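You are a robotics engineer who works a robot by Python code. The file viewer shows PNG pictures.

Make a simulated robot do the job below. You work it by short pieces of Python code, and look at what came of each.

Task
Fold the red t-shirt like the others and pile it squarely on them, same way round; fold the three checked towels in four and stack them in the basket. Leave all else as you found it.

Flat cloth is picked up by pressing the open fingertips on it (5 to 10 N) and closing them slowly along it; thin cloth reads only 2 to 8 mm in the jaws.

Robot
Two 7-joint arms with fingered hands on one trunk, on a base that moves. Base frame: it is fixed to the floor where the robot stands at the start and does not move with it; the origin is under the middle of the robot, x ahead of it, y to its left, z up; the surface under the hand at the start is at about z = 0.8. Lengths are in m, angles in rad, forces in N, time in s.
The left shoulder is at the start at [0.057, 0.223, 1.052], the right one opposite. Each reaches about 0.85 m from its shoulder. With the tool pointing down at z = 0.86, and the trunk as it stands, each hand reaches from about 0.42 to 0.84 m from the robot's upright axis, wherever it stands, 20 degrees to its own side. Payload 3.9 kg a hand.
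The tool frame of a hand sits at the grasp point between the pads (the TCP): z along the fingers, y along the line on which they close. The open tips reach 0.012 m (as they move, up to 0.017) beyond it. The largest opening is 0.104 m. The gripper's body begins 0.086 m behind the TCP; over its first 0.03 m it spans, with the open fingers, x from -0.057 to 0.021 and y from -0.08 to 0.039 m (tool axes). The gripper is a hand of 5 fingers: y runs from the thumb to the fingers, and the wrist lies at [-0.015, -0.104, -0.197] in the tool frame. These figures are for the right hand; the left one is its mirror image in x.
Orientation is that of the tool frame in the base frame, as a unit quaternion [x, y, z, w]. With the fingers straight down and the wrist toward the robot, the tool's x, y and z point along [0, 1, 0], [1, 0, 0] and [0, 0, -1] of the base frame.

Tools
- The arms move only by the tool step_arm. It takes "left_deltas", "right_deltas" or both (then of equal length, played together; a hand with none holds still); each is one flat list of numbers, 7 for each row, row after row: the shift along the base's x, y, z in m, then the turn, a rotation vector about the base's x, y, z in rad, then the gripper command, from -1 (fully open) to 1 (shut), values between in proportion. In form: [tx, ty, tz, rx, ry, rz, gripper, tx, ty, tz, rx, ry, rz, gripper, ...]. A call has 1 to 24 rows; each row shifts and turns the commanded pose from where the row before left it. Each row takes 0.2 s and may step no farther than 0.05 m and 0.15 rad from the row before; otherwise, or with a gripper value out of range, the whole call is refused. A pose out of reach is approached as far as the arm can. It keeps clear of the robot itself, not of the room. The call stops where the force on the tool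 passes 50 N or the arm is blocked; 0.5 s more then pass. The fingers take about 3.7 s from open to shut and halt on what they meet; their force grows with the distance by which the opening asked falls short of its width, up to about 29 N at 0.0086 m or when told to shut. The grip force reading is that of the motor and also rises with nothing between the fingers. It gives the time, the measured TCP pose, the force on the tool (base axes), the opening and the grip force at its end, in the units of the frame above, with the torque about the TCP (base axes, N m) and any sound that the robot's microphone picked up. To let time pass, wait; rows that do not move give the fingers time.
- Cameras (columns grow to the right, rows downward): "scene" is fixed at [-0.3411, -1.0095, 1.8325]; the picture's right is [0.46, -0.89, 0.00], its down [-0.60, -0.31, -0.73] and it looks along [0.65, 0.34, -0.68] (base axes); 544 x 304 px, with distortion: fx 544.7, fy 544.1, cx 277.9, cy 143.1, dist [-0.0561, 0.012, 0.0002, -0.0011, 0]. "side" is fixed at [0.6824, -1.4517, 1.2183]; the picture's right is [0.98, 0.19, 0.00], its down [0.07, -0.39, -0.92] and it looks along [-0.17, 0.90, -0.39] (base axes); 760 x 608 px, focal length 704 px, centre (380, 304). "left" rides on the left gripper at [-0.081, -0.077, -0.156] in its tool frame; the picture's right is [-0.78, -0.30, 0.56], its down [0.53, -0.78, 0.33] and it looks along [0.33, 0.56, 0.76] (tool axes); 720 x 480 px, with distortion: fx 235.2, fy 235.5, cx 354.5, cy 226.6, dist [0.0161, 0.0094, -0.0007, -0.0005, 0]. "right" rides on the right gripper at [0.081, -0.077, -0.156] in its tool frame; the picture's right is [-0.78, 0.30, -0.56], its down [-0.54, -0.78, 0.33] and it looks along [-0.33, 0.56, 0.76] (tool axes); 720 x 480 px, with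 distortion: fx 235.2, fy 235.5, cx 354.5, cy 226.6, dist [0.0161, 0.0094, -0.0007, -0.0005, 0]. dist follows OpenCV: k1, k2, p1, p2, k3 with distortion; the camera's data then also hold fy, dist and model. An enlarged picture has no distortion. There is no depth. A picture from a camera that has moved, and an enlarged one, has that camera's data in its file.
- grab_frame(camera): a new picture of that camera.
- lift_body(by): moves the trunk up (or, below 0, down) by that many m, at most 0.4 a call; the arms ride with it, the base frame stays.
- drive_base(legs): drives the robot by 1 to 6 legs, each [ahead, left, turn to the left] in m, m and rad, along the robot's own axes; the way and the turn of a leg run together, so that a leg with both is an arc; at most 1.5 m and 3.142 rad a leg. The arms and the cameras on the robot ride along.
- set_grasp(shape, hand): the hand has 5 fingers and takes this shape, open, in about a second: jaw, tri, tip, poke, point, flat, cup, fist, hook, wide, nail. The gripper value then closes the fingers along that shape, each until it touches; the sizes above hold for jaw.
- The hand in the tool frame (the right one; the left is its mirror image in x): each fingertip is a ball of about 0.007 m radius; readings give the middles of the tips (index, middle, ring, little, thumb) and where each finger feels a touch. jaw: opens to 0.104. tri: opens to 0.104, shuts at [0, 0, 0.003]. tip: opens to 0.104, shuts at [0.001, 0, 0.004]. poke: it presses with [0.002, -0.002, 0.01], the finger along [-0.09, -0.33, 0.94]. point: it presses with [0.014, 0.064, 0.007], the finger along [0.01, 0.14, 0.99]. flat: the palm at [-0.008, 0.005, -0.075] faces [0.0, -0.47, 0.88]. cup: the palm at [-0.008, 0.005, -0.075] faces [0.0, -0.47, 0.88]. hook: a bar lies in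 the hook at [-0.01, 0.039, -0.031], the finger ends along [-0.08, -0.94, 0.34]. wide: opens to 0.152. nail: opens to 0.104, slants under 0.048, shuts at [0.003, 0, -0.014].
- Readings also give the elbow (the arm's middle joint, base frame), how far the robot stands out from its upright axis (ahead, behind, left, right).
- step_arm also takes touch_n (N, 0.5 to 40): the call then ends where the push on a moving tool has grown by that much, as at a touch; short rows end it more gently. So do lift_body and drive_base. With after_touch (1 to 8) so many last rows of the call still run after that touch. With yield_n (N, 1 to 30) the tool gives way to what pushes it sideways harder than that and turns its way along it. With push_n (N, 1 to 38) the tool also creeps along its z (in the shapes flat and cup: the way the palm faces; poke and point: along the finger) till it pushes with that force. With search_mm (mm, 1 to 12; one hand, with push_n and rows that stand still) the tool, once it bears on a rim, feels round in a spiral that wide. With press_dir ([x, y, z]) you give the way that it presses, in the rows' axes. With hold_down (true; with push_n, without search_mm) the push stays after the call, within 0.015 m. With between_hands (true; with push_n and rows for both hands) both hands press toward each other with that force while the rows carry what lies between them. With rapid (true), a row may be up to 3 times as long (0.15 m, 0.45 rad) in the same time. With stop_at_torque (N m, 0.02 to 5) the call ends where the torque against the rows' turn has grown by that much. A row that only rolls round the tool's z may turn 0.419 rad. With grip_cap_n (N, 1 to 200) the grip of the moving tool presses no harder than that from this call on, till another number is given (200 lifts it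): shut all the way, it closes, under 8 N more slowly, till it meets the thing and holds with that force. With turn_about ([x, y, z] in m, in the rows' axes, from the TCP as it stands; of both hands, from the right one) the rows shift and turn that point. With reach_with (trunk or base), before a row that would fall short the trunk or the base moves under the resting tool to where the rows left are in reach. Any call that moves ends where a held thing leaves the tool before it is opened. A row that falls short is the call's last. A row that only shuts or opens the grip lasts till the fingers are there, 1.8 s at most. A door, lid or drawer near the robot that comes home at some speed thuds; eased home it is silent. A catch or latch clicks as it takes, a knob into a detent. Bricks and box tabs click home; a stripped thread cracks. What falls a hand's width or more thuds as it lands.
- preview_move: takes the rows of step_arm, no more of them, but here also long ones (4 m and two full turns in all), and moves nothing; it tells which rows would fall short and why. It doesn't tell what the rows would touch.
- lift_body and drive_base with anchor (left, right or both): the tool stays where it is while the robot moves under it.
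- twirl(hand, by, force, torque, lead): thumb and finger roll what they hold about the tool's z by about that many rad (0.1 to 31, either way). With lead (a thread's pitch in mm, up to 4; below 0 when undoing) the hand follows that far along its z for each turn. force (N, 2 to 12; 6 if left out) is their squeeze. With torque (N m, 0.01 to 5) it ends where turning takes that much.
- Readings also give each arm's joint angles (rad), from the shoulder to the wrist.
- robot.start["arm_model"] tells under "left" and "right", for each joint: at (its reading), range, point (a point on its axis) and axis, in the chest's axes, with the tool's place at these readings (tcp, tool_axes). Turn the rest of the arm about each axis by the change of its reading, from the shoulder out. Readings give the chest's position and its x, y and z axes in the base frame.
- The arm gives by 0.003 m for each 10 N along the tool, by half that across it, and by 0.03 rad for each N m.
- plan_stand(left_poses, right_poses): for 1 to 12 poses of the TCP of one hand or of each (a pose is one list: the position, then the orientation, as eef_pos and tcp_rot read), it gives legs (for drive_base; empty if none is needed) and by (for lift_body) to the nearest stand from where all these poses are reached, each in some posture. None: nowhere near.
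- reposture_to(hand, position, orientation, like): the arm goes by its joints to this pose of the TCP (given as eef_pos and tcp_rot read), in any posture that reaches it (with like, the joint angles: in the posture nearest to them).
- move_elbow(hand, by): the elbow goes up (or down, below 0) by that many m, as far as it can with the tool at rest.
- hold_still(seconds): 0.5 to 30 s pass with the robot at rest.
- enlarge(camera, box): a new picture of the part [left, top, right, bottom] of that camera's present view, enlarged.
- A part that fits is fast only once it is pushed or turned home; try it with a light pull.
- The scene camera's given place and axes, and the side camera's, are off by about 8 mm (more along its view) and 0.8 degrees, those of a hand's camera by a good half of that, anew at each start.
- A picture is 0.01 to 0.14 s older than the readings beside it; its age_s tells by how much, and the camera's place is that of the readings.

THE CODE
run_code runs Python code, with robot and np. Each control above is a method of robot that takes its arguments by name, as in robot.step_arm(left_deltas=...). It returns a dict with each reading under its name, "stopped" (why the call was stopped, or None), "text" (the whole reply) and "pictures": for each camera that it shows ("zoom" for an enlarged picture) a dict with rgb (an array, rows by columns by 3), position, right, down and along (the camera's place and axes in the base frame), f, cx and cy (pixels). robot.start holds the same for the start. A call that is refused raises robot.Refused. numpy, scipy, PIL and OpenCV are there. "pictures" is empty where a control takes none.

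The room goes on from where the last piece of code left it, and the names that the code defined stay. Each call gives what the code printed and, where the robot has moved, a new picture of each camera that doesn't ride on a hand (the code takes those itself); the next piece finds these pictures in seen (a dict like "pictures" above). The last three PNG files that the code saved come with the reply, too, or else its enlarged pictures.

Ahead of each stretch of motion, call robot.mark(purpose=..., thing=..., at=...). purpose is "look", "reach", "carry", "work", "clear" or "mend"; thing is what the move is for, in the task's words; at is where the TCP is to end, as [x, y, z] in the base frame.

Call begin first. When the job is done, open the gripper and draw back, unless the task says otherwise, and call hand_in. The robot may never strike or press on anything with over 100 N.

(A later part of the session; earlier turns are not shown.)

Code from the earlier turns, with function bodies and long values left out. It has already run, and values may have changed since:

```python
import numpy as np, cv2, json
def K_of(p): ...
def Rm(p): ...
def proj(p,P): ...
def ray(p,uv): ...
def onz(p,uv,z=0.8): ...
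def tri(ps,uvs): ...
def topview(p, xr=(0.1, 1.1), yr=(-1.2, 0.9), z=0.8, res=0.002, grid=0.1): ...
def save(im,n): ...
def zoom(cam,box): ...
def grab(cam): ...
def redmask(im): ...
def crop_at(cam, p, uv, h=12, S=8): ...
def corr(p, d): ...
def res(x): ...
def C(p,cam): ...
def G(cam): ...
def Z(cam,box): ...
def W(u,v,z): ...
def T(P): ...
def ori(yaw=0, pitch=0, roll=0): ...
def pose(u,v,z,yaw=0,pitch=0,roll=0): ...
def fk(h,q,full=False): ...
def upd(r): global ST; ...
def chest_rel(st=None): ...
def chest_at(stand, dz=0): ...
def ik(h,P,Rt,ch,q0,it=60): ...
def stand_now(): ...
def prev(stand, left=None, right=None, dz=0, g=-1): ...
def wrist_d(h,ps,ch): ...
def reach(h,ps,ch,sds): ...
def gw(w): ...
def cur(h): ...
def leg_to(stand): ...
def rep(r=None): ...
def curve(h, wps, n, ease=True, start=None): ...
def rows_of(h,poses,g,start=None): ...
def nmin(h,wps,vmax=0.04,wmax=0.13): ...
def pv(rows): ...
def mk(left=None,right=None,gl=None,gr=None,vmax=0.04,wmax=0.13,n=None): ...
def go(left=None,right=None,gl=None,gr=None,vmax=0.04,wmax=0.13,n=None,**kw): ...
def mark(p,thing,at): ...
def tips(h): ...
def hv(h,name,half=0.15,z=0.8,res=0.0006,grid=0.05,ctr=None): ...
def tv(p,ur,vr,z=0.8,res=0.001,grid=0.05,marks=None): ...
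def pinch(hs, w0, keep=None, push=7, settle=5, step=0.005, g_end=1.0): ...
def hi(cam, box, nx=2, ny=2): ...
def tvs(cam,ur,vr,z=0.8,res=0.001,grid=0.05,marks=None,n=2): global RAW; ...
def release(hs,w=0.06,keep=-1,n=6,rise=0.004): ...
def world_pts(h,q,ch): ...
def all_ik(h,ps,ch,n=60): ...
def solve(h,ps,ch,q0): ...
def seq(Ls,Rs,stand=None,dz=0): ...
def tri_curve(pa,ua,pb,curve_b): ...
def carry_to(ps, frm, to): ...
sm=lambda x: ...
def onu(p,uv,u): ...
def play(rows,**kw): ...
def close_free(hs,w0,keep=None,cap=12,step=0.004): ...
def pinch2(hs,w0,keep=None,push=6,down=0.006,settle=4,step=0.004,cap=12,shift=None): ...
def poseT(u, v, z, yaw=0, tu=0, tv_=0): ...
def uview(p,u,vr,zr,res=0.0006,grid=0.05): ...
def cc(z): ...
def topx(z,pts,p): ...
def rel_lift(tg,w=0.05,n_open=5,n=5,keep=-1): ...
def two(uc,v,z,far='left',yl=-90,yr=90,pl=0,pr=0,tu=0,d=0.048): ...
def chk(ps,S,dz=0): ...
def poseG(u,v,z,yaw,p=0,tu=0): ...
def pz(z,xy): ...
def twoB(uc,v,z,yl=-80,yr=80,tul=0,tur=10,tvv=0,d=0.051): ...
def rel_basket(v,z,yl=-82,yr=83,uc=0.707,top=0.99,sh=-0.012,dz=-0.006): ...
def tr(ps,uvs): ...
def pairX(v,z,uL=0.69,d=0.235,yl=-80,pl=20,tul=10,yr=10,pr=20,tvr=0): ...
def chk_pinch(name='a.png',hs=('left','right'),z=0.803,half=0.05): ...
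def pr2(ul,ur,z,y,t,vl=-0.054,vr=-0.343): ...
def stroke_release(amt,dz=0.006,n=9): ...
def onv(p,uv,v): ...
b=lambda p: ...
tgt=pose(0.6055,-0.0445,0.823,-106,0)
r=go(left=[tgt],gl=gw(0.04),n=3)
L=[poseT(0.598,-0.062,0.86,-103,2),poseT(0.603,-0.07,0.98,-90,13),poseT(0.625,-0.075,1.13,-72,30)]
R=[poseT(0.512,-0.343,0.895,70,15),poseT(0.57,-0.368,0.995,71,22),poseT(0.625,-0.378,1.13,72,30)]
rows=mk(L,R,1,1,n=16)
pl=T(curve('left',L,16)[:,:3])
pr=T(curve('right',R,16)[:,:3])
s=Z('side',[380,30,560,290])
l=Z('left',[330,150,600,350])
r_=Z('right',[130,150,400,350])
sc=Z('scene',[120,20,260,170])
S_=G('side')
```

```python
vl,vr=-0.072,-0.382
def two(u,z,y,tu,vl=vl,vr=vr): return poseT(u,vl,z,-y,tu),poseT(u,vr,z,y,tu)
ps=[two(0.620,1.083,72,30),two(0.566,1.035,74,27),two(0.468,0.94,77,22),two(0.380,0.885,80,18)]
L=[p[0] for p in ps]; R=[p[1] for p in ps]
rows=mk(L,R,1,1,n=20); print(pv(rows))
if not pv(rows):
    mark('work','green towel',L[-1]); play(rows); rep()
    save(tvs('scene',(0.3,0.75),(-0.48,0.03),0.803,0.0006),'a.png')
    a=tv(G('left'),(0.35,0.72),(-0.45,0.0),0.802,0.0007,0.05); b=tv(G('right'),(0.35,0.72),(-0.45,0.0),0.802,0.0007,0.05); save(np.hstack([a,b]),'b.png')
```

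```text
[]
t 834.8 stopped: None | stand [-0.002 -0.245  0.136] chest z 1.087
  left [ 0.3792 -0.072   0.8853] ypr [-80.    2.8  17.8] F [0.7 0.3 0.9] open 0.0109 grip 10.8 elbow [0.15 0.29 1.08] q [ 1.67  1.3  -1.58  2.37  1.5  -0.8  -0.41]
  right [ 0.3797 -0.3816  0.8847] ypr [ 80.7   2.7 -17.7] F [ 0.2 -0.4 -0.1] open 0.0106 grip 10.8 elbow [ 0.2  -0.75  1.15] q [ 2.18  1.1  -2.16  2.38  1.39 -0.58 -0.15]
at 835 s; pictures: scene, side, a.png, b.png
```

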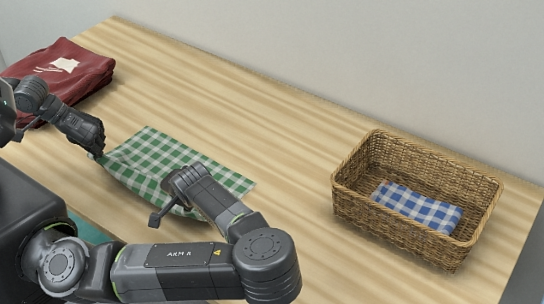

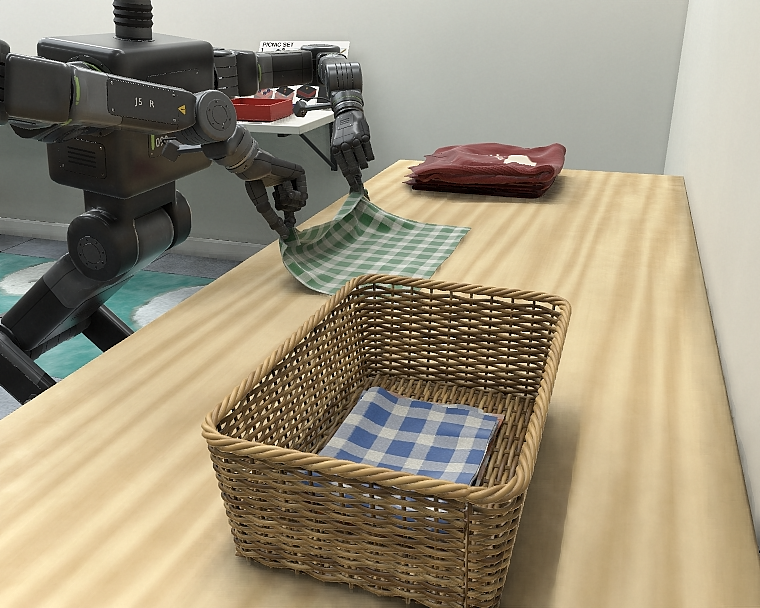

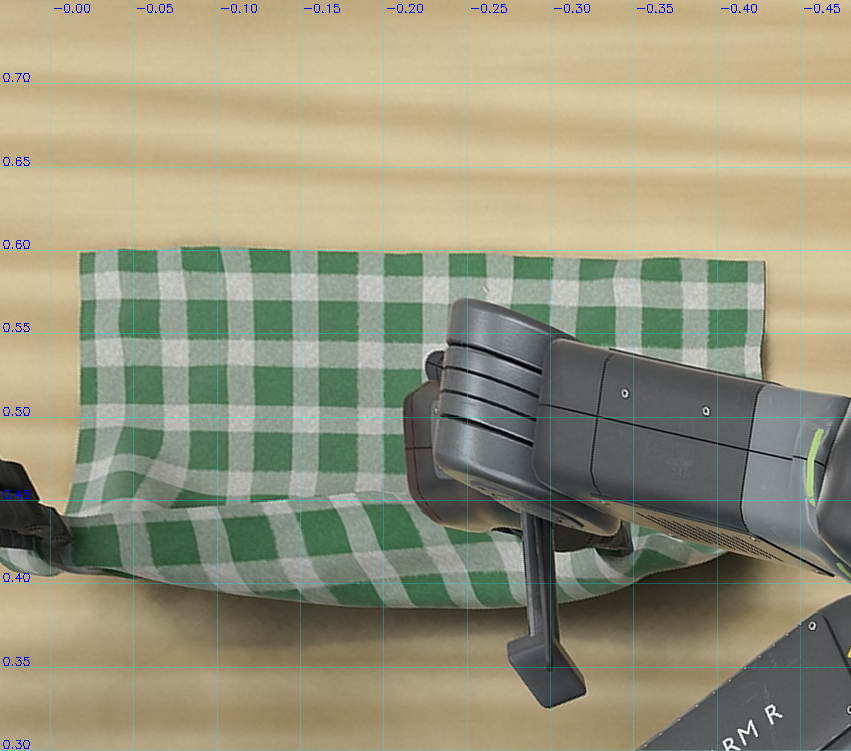

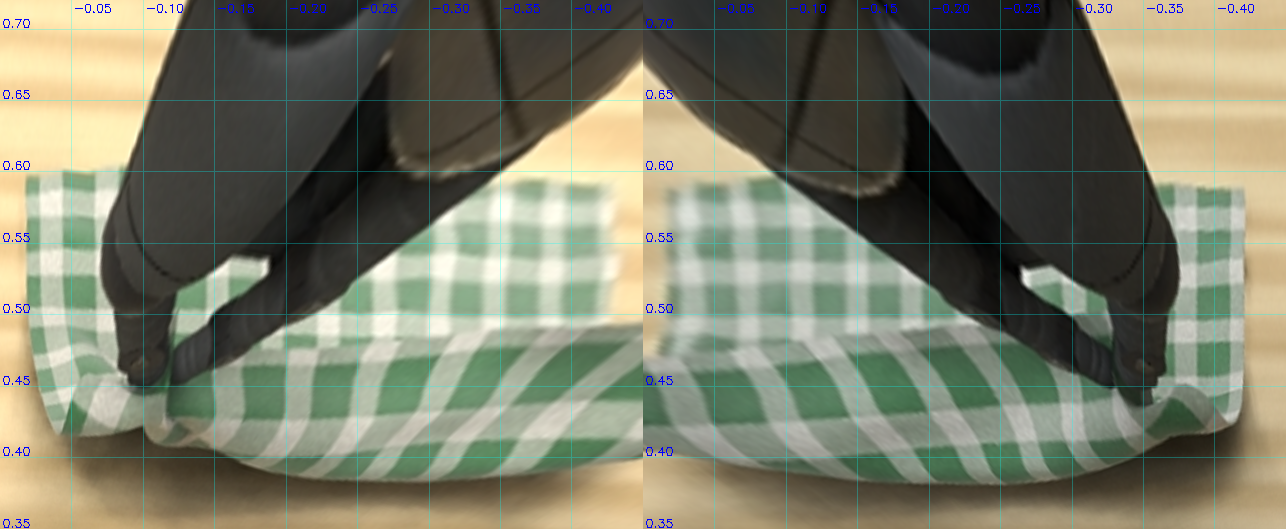

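```python
def tw2(ul,ur,z,y,tu): return poseT(ul,-0.071,z,-y,tu),poseT(ur,-0.381,z,y,tu)
ps=[tw2(0.415,0.412,0.907,82,17),tw2(0.468,0.463,0.912,84,15),tw2(0.53,0.524,0.880,86,12),tw2(0.577,0.571,0.843,88,9),tw2(0.579,0.573,0.826,88,8)]
L=[p[0] for p in ps]; R=[p[1] for p in ps]
rows=mk(L,R,1,1,n=16); print(pv(rows))
if not pv(rows):
    mark('work','green towel',L[-1]); play(rows); rep()
    save(tvs('scene',(0.38,0.68),(-0.48,0.03),0.806,0.0005),'a.png')
    chk_pinch('b.png',z=0.806,half=0.08)
```

```text
[]
t 838.5 stopped: None | stand [-0.002 -0.245  0.136] chest z 1.0865
  left [ 0.5795 -0.0715  0.8255] ypr [-88.1   0.1   8.3] F [1.  0.9 1.1] open 0.0109 grip 10.7 elbow [0.3  0.18 1.05] q [ 1.58  0.74 -1.55  1.33  2.01 -1.03 -1.16]
  right [ 0.5737 -0.3809  0.8255] ypr [87.9  0.3 -8.3] F [ 0.1 -0.4  0.1] open 0.0106 grip 11.2 elbow [ 0.31 -0.66  1.1 ] q [ 1.78  0.66 -1.9   1.38  2.23 -0.83 -1.16]
at 839 s; pictures: scene, side, a.png, b.png
```

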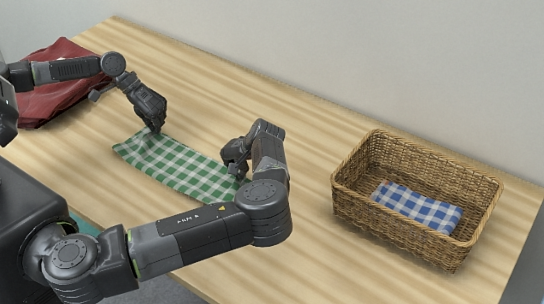

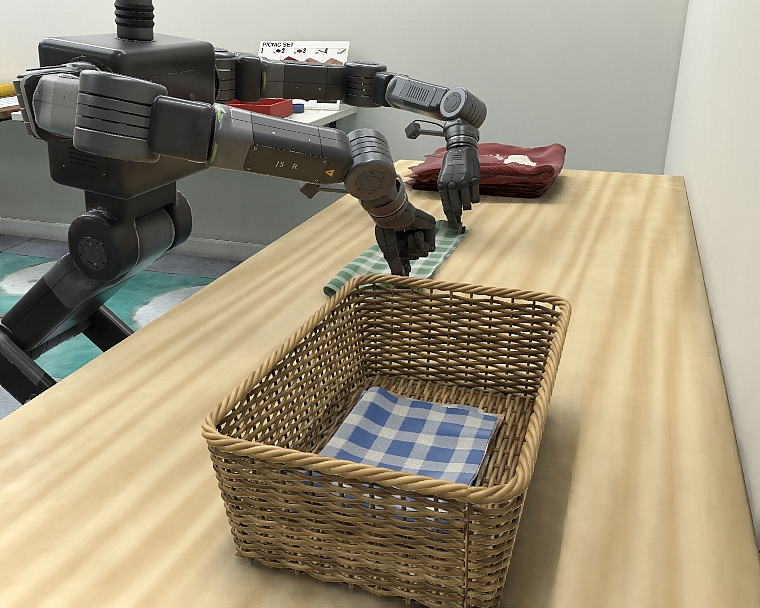

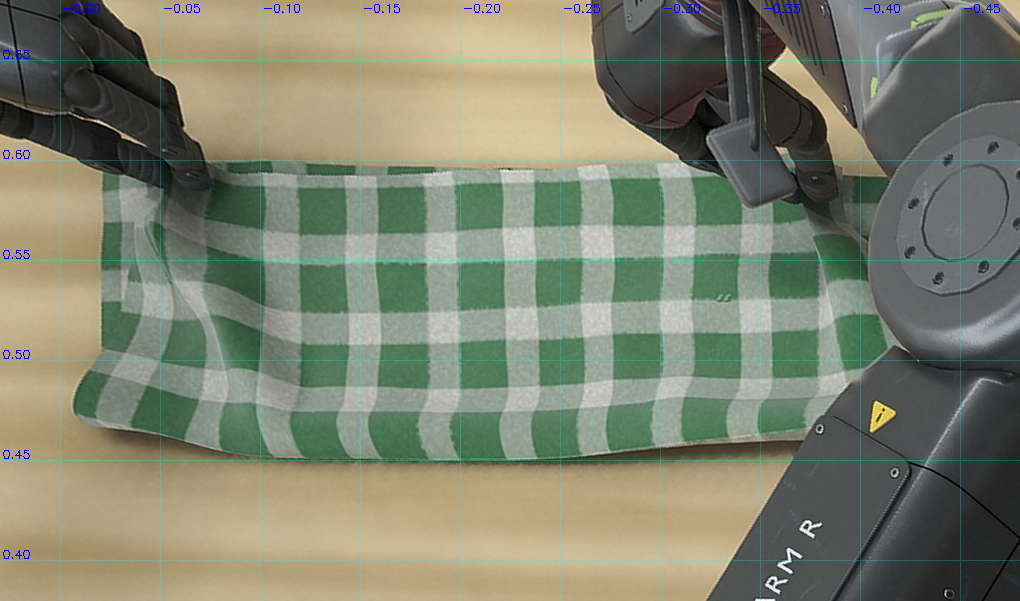

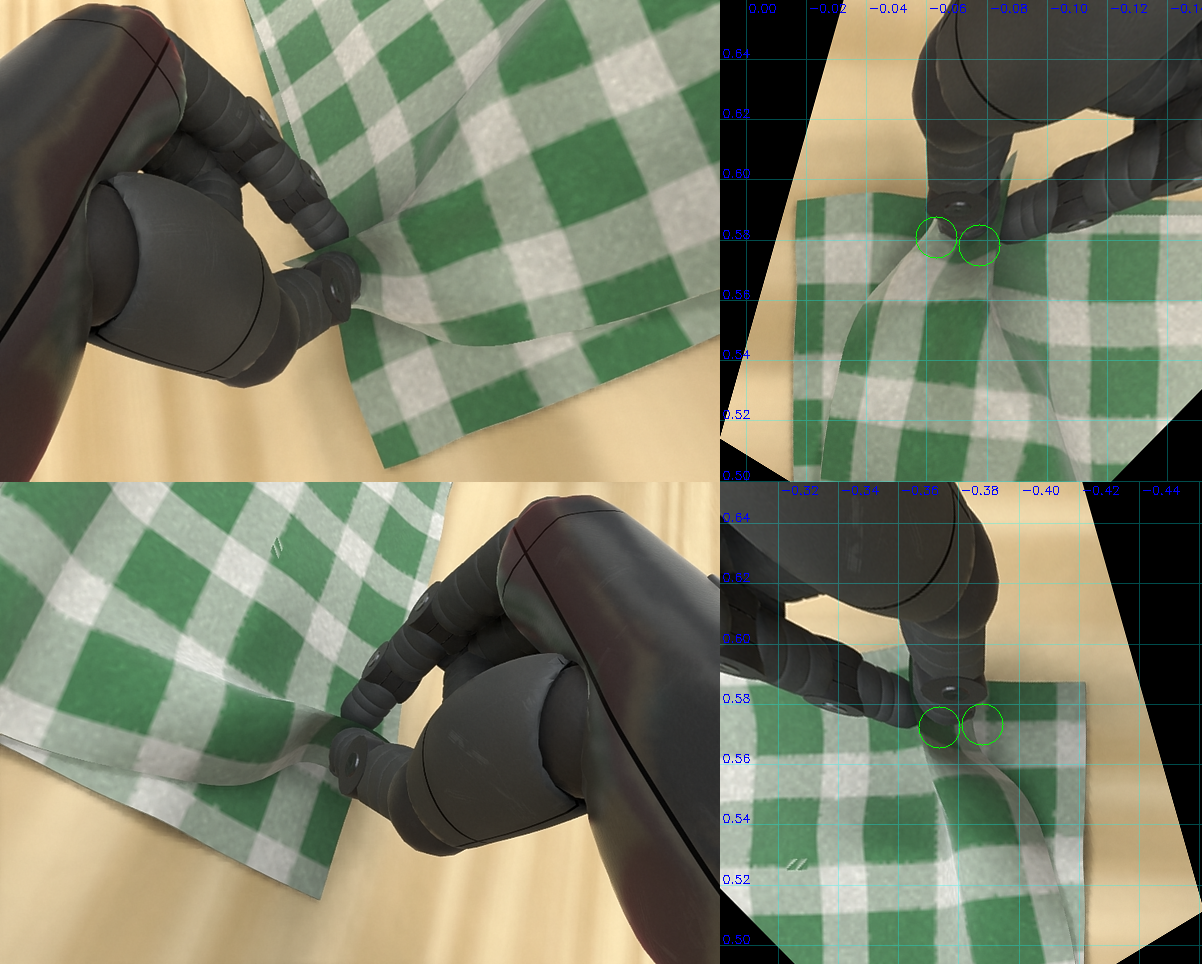

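```python
L=poseT(0.583,-0.0715,0.821,-89,8); R=poseT(0.573,-0.381,0.821,89,8)
mark('work','green towel',L)
go([L],[R],1,1,n=2)
mark('clear','green towel',L)
stroke_release({'left':0.037,'right':0.033})
chk_pinch('b.png',z=0.806,half=0.08)
```

```text
t 842.4 stopped: None | stand [-0.002 -0.245  0.136] chest z 1.0864
  left [ 0.5829 -0.0532  0.8147] ypr [-88.8   0.5   7.7] F [0.7 0.8 1.4] open 0.0502 grip 0.1 elbow [0.29 0.18 1.04] q [ 1.54  0.75 -1.52  1.27  2.04 -1.07 -1.24]
  right [ 0.573  -0.3977  0.8149] ypr [89.2  0.3 -7.7] F [ 0.3 -0.4  0. ] open 0.0442 grip 0.1 elbow [ 0.31 -0.66  1.09] q [ 1.74  0.68 -1.87  1.34  2.24 -0.88 -1.23]
at 842 s; pictures: scene, side, b.png
```

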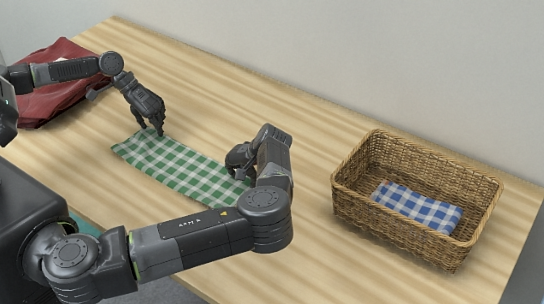

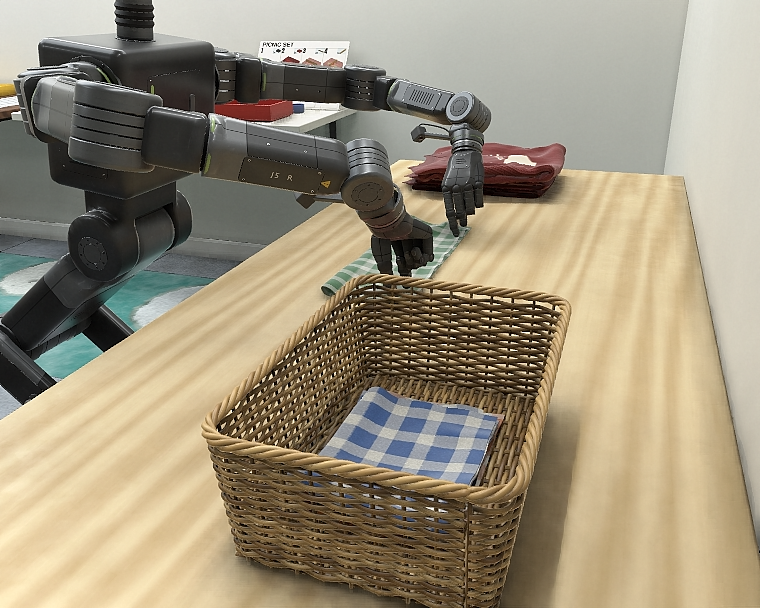

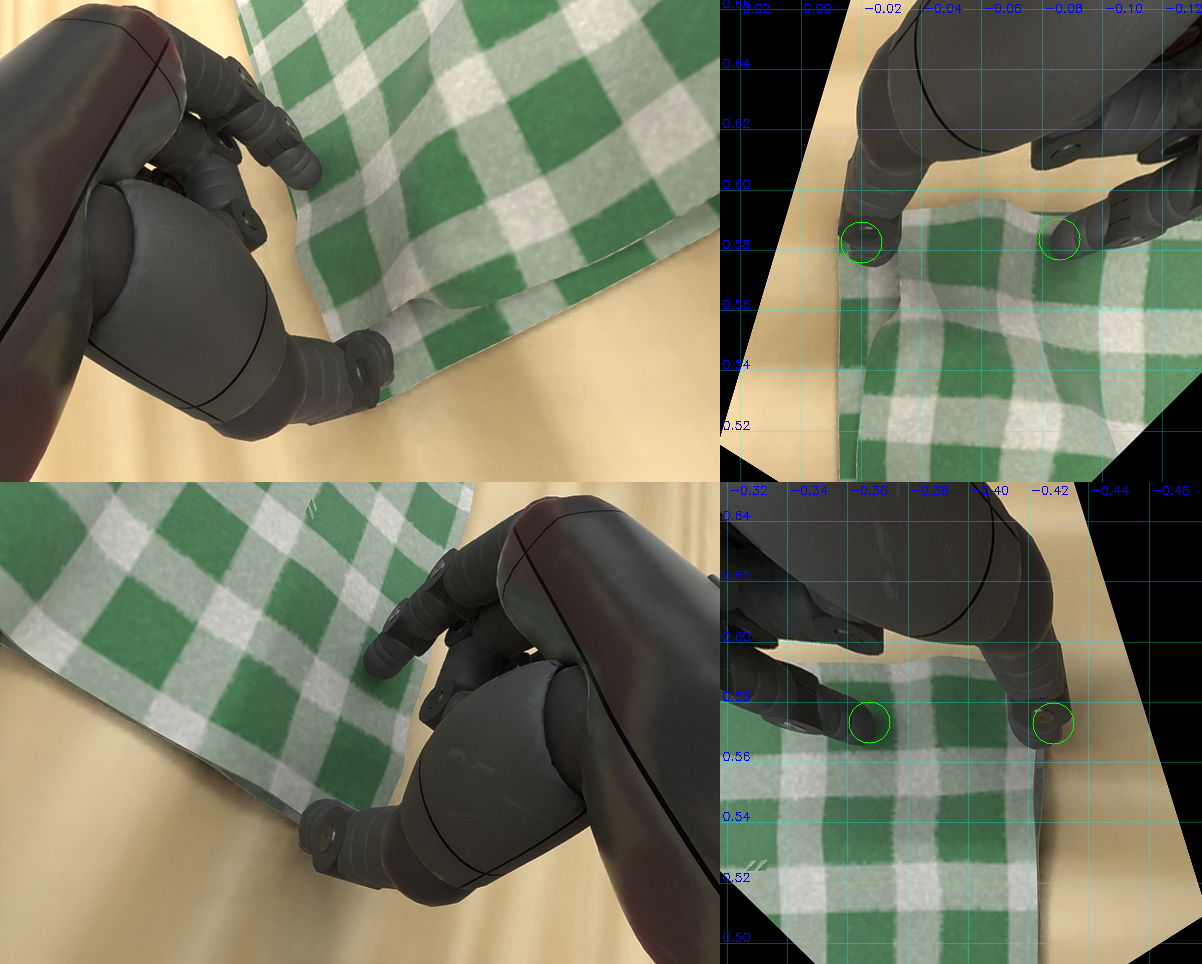

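```python
L=[poseT(0.583,-0.054,0.84,-89,7),poseT(0.581,-0.085,0.868,-88,5)]
R=[poseT(0.573,-0.397,0.84,89,8),poseT(0.54,-0.375,0.872,88,9)]
mark('reach','green towel',pose(0.575,-0.2065,0.828))
go(L,R,gw(0.055),gw(0.05),n=5); rep()
save(tvs('scene',(0.38,0.68),(-0.48,0.03),0.806,0.0005),'a.png')
chk_pinch('b.png',z=0.806,half=0.09)
```

```text
t 844.0 stopped: None | stand [-0.002 -0.245  0.136] chest z 1.0871
  left [ 0.5807 -0.085   0.8681] ypr [-88.5   0.3   5.4] F [0.6 0.7 1.1] open 0.0535 grip 0.1 elbow [0.31 0.17 1.07] q [ 1.64  0.7  -1.52  1.28  2.05 -1.14 -1.1 ]
  right [ 0.5395 -0.3751  0.8715] ypr [88.1  0.4 -8.9] F [ 0.1 -0.6  0.1] open 0.0485 grip 0.2 elbow [ 0.29 -0.68  1.13] q [ 1.9   0.74 -1.91  1.57  2.17 -0.83 -1.01]
at 844 s; pictures: scene, side, a.png, b.png
```

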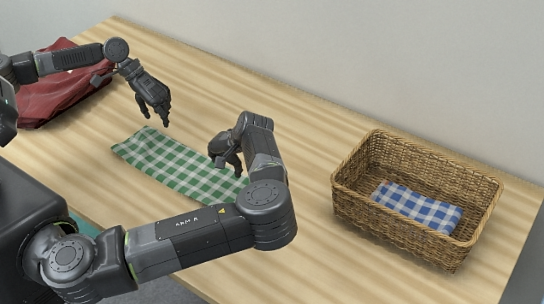

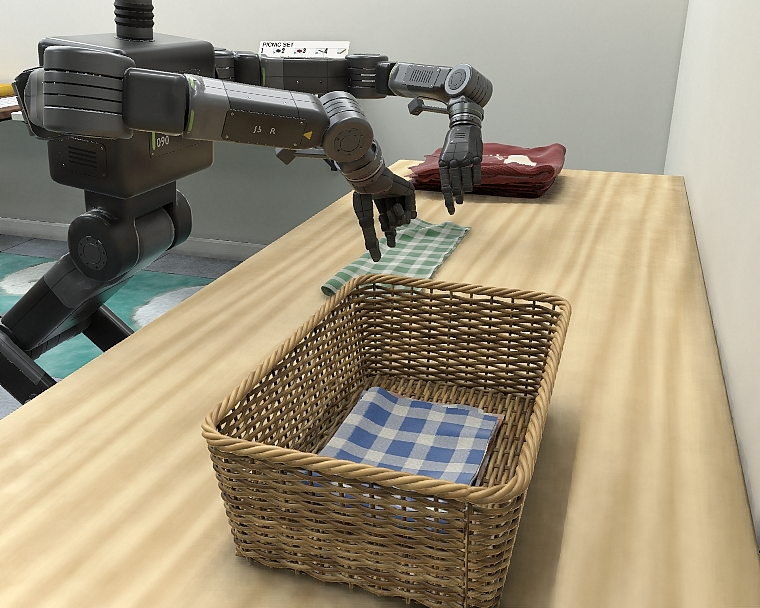

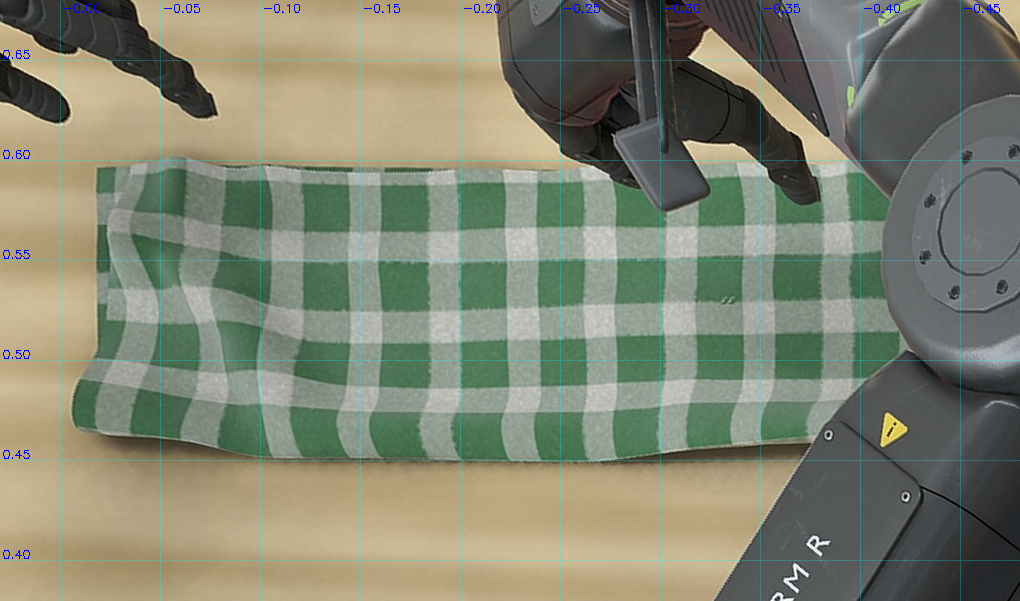

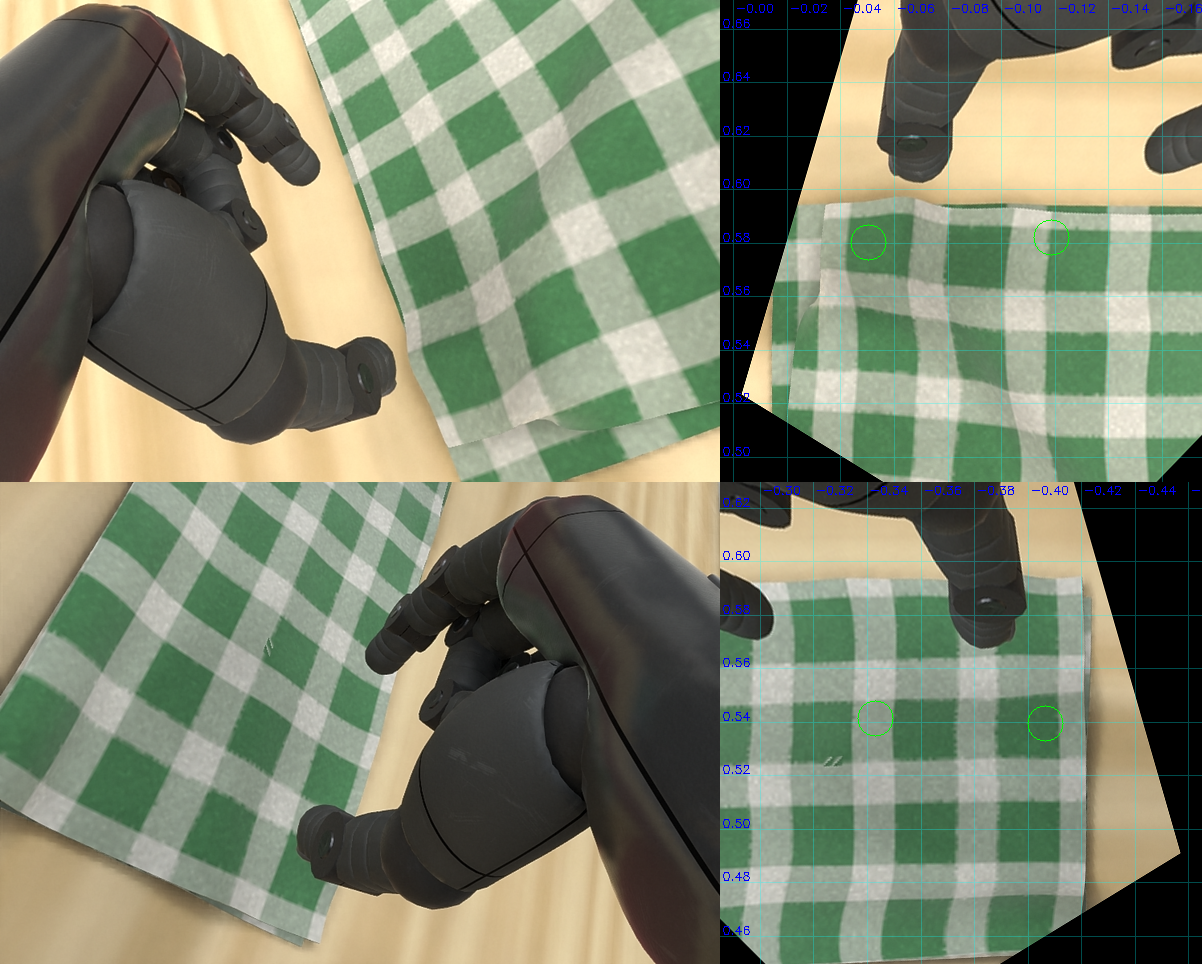

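```python
vm=-0.207
L=[pose(0.578,-0.16,0.866,-88),pose(0.5735,vm,0.84,-88)]
R=[pose(0.482,-0.30,0.872,86,0,-10),pose(0.472,-0.235,0.862,86,0,-10),pose(0.472,vm,0.843,86,0,-10)]
mark('reach','green towel',pose(0.5735,vm,0.828))
r=go(L,R,gw(0.06),gw(0.06),n=8); rep()
print(tips('left')[[0,4]],tips('right')[[0,4]])
chk_pinch('b.png',z=0.806,half=0.09)
a=tv(G('left'),(0.42,0.64),(-0.32,-0.1),0.806,0.0004,0.02,marks=np.vstack([tips('left')[[0,4]],tips('right')[[0,4]]])); b=tv(G('right'),(0.42,0.64),(-0.32,-0.1),0.806,0.0004,0.02,marks=np.vstack([tips('left')[[0,4]],tips('right')[[0,4]]])); save(np.hstack([a,b]),'a.png')
```

```text
t 846.1 stopped: None | stand [-0.002 -0.245  0.136] chest z 1.0863
  left [ 0.5732 -0.2067  0.8402] ypr [-87.5   0.   -0.5] F [0.5 0.9 1.2] open 0.0587 grip 0.0 elbow [0.35 0.09 1.06] q [ 1.62  0.42 -1.57  1.18  2.01 -1.08 -0.9 ]
  right [ 0.4722 -0.2056  0.8439] ypr [ 85.7   0.1 -10. ] F [-0.  -0.5  0.2] open 0.0601 grip 0.1 elbow [ 0.34 -0.56  1.18] q [ 2.05  0.33 -2.14  1.77  1.83 -0.42 -0.27]
[[ 0.57426149 -0.24488503  0.83561991]
 [ 0.57266104 -0.16838169  0.83767629]] [[ 0.47571072 -0.16817617  0.84009627]
 [ 0.47021338 -0.2434765   0.84046901]]
at 846 s; pictures: scene, side, b.png, a.png
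```

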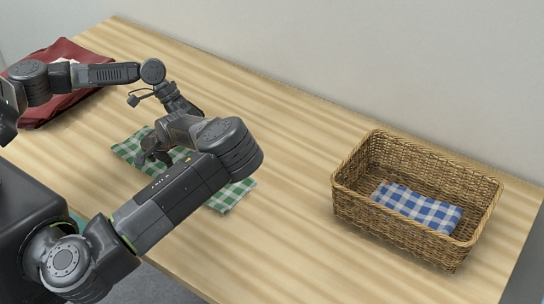

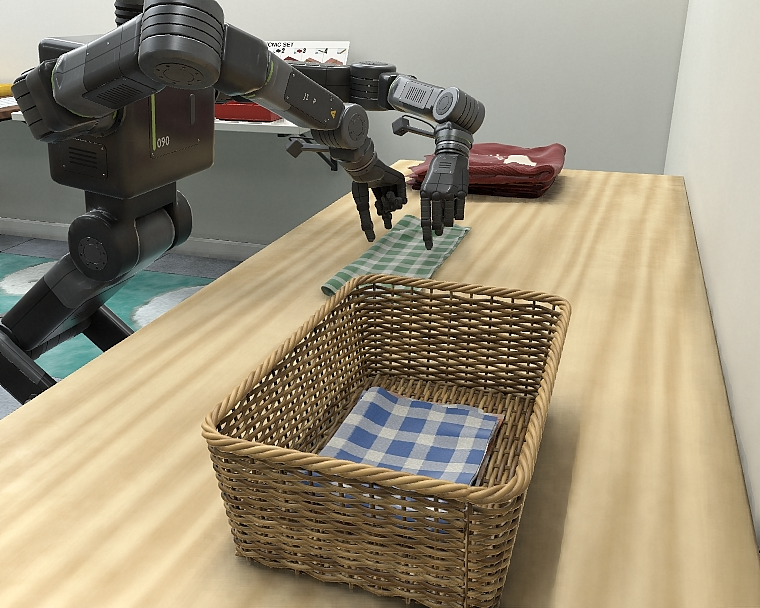

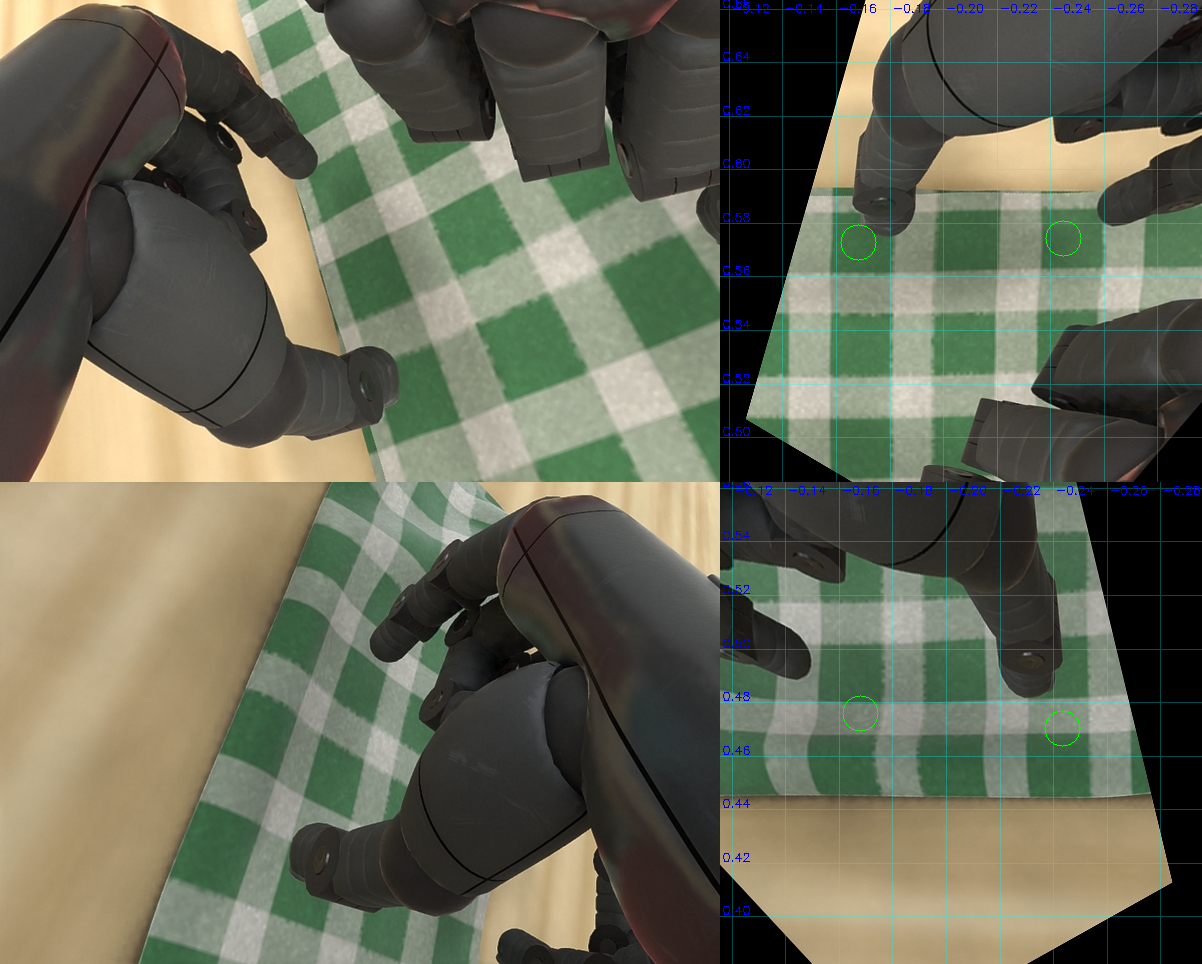

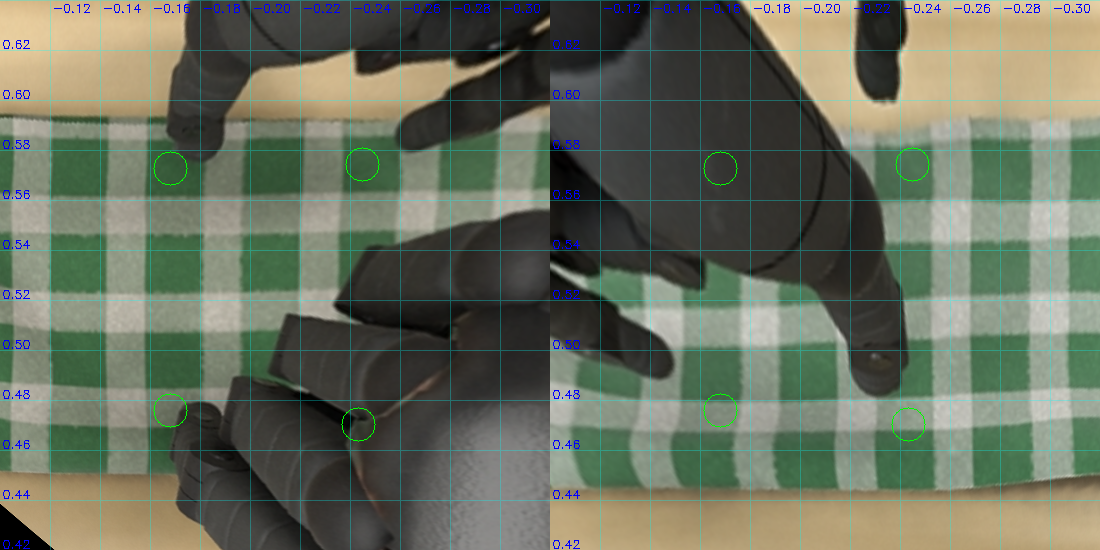

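```python
go([pose(0.573,vm,0.828,-88)],[pose(0.469,vm,0.831,86,0,-10)],gw(0.06),gw(0.06),n=2)
pinch2(('left','right'),{'left':0.06,'right':0.06},{},push=7,down={'left':0.012,'right':0.015},cap=9)
chk_pinch('b.png',z=0.806,half=0.07)
save(tvs('scene',(0.38,0.68),(-0.48,0.03),0.806,0.0005),'a.png')
```

```text
t 848.8 stopped: None | stand [-0.002 -0.245  0.136] chest z 1.0863
  left [ 0.5733 -0.2077  0.813 ] ypr [-88.  -0.   0.] F [-0.6  1.7  5.9] open 0.0587 grip 0.0 elbow [0.35 0.09 1.05] q [ 1.58  0.41 -1.6   1.16  2.02 -1.03 -0.95]
  right [ 0.4703 -0.207   0.8127] ypr [ 86.1  -0.1 -10.2] F [ 0.1 -0.4  6.8] open 0.0591 grip 7.0 elbow [ 0.35 -0.56  1.16] q [ 2.    0.31 -2.18  1.76  1.75 -0.36 -0.24]
t 858.1 stopped: None | stand [-0.002 -0.245  0.136] chest z 1.0862
  left [ 0.5736 -0.2082  0.8121] ypr [-88.   -0.1  -0.1] F [-0.7  0.6  6.3] open 0.0125 grip 9.0 elbow [0.35 0.09 1.04] q [ 1.58  0.41 -1.59  1.16  2.01 -1.04 -0.95]
  right [ 0.4712 -0.2075  0.8109] ypr [ 86.    0.2 -10.3] F [ 1.5 -1.3  7.9] open 0.0158 grip 9.2 elbow [ 0.35 -0.56  1.16] q [ 1.99  0.32 -2.18  1.75  1.74 -0.36 -0.24]
   right_touch [[0.005, 0.0095, 0.0095], None, None, None, None]
at 858 s; pictures: scene, side, b.png, a.png
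```

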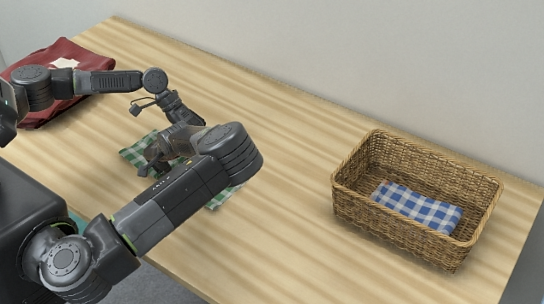

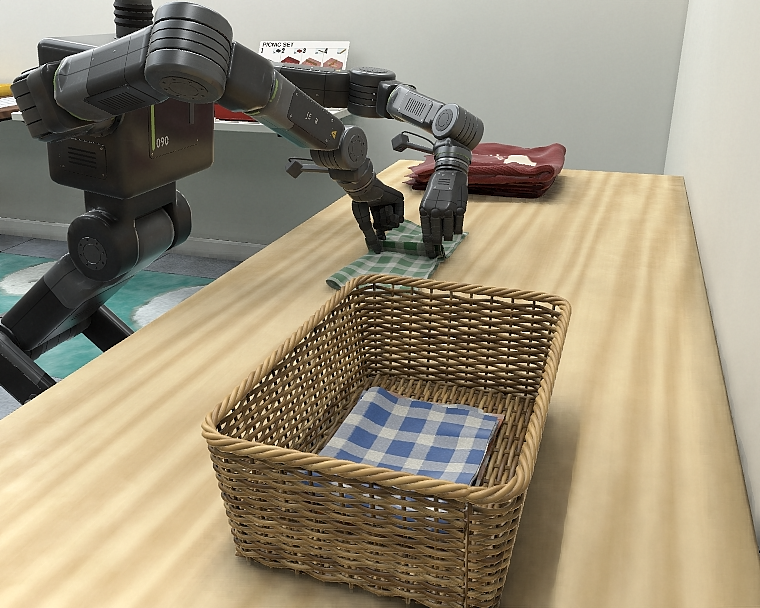

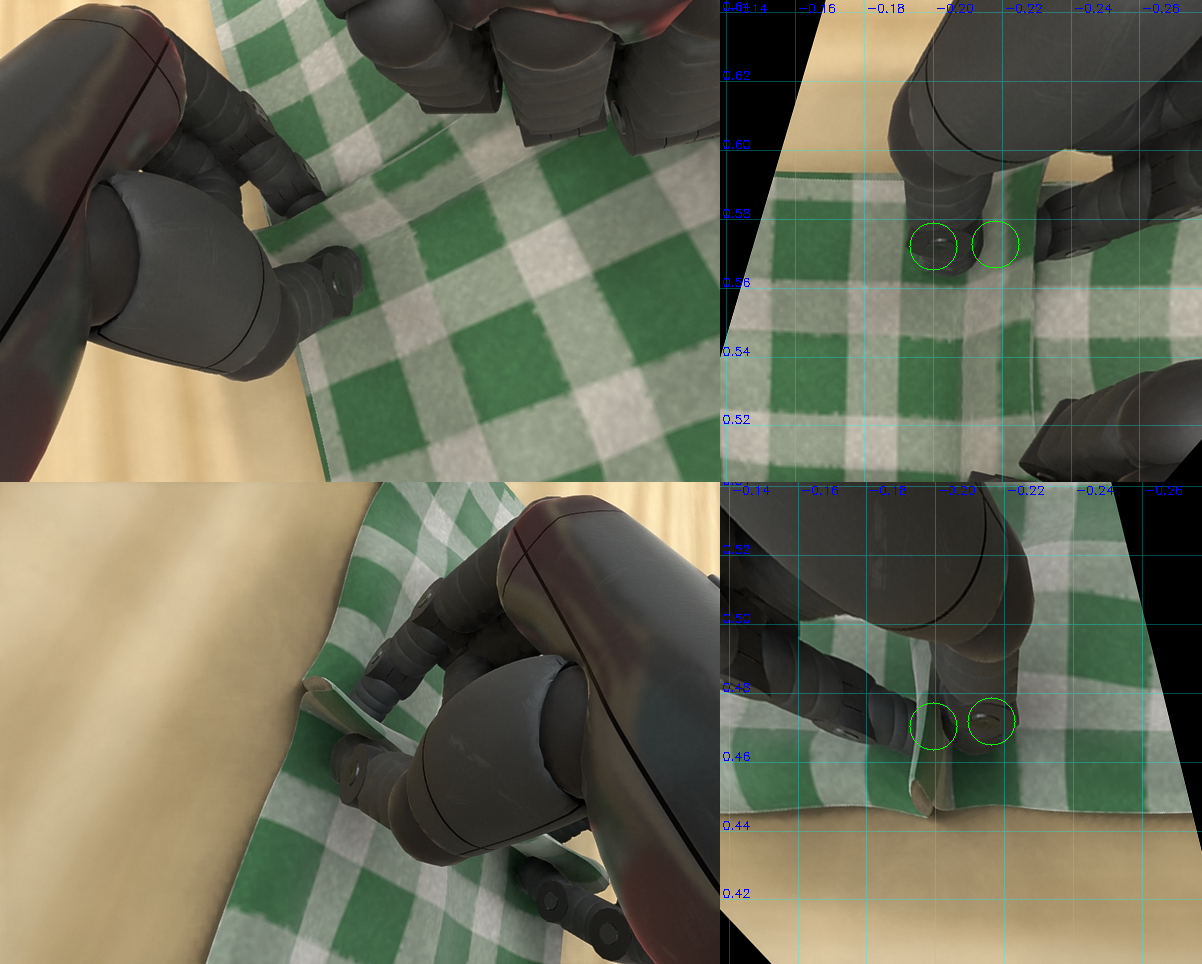

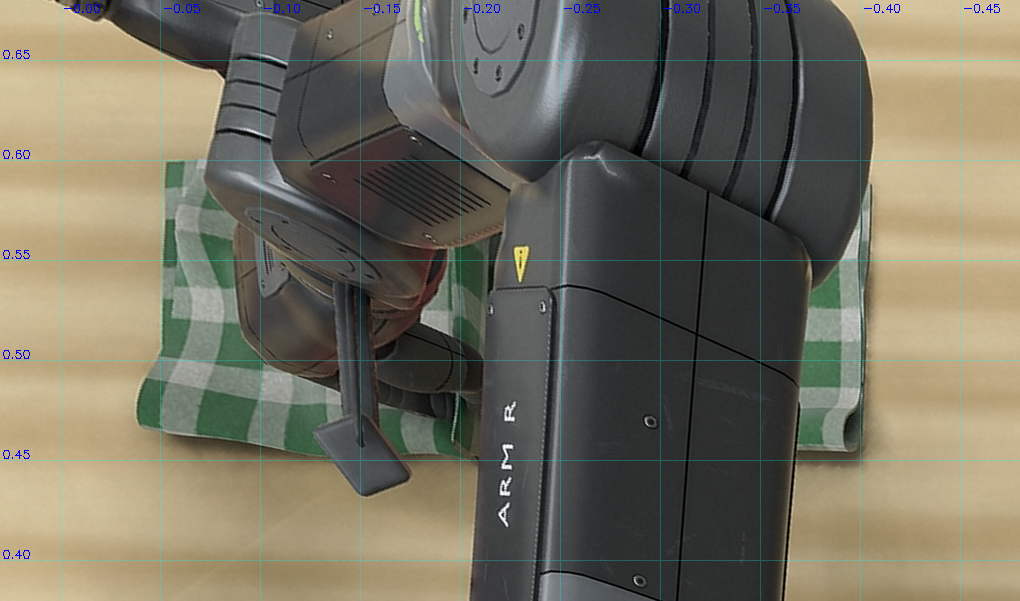

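```python
L=[pose(0.5736,-0.208,0.85,-88),poseT(0.578,-0.209,0.91,-87,1)]
R=[pose(0.4712,-0.2075,0.85,86,0,-10),poseT(0.476,-0.209,0.91,85,10)]
mark('work','green towel',poseT(0.62,-0.23,1.165))
r=go(L,R,1,1,n=7); rep()
chk_pinch('b.png',z=0.806,half=0.12)
save(Z('side',[300,150,500,310])['rgb'],'a.png')
```

```text
t 860.0 stopped: None | stand [-0.002 -0.245  0.136] chest z 1.0855
  left [ 0.5776 -0.2076  0.9066] ypr [-87.1   0.1   1.1] F [0.4 0.5 1.3] open 0.0106 grip 8.6 elbow [0.35 0.1  1.09] q [ 1.74  0.43 -1.55  1.21  2.04 -1.13 -0.84]
  right [ 0.4749 -0.2098  0.9071] ypr [85.6  0.3 -9.7] F [ 0.2 -0.6 -0.2] open 0.0099 grip 4.5 elbow [ 0.33 -0.58  1.2 ] q [ 2.11  0.4  -2.01  1.77  1.95 -0.57 -0.35]
at 860 s; pictures: scene, side, b.png, a.png
```

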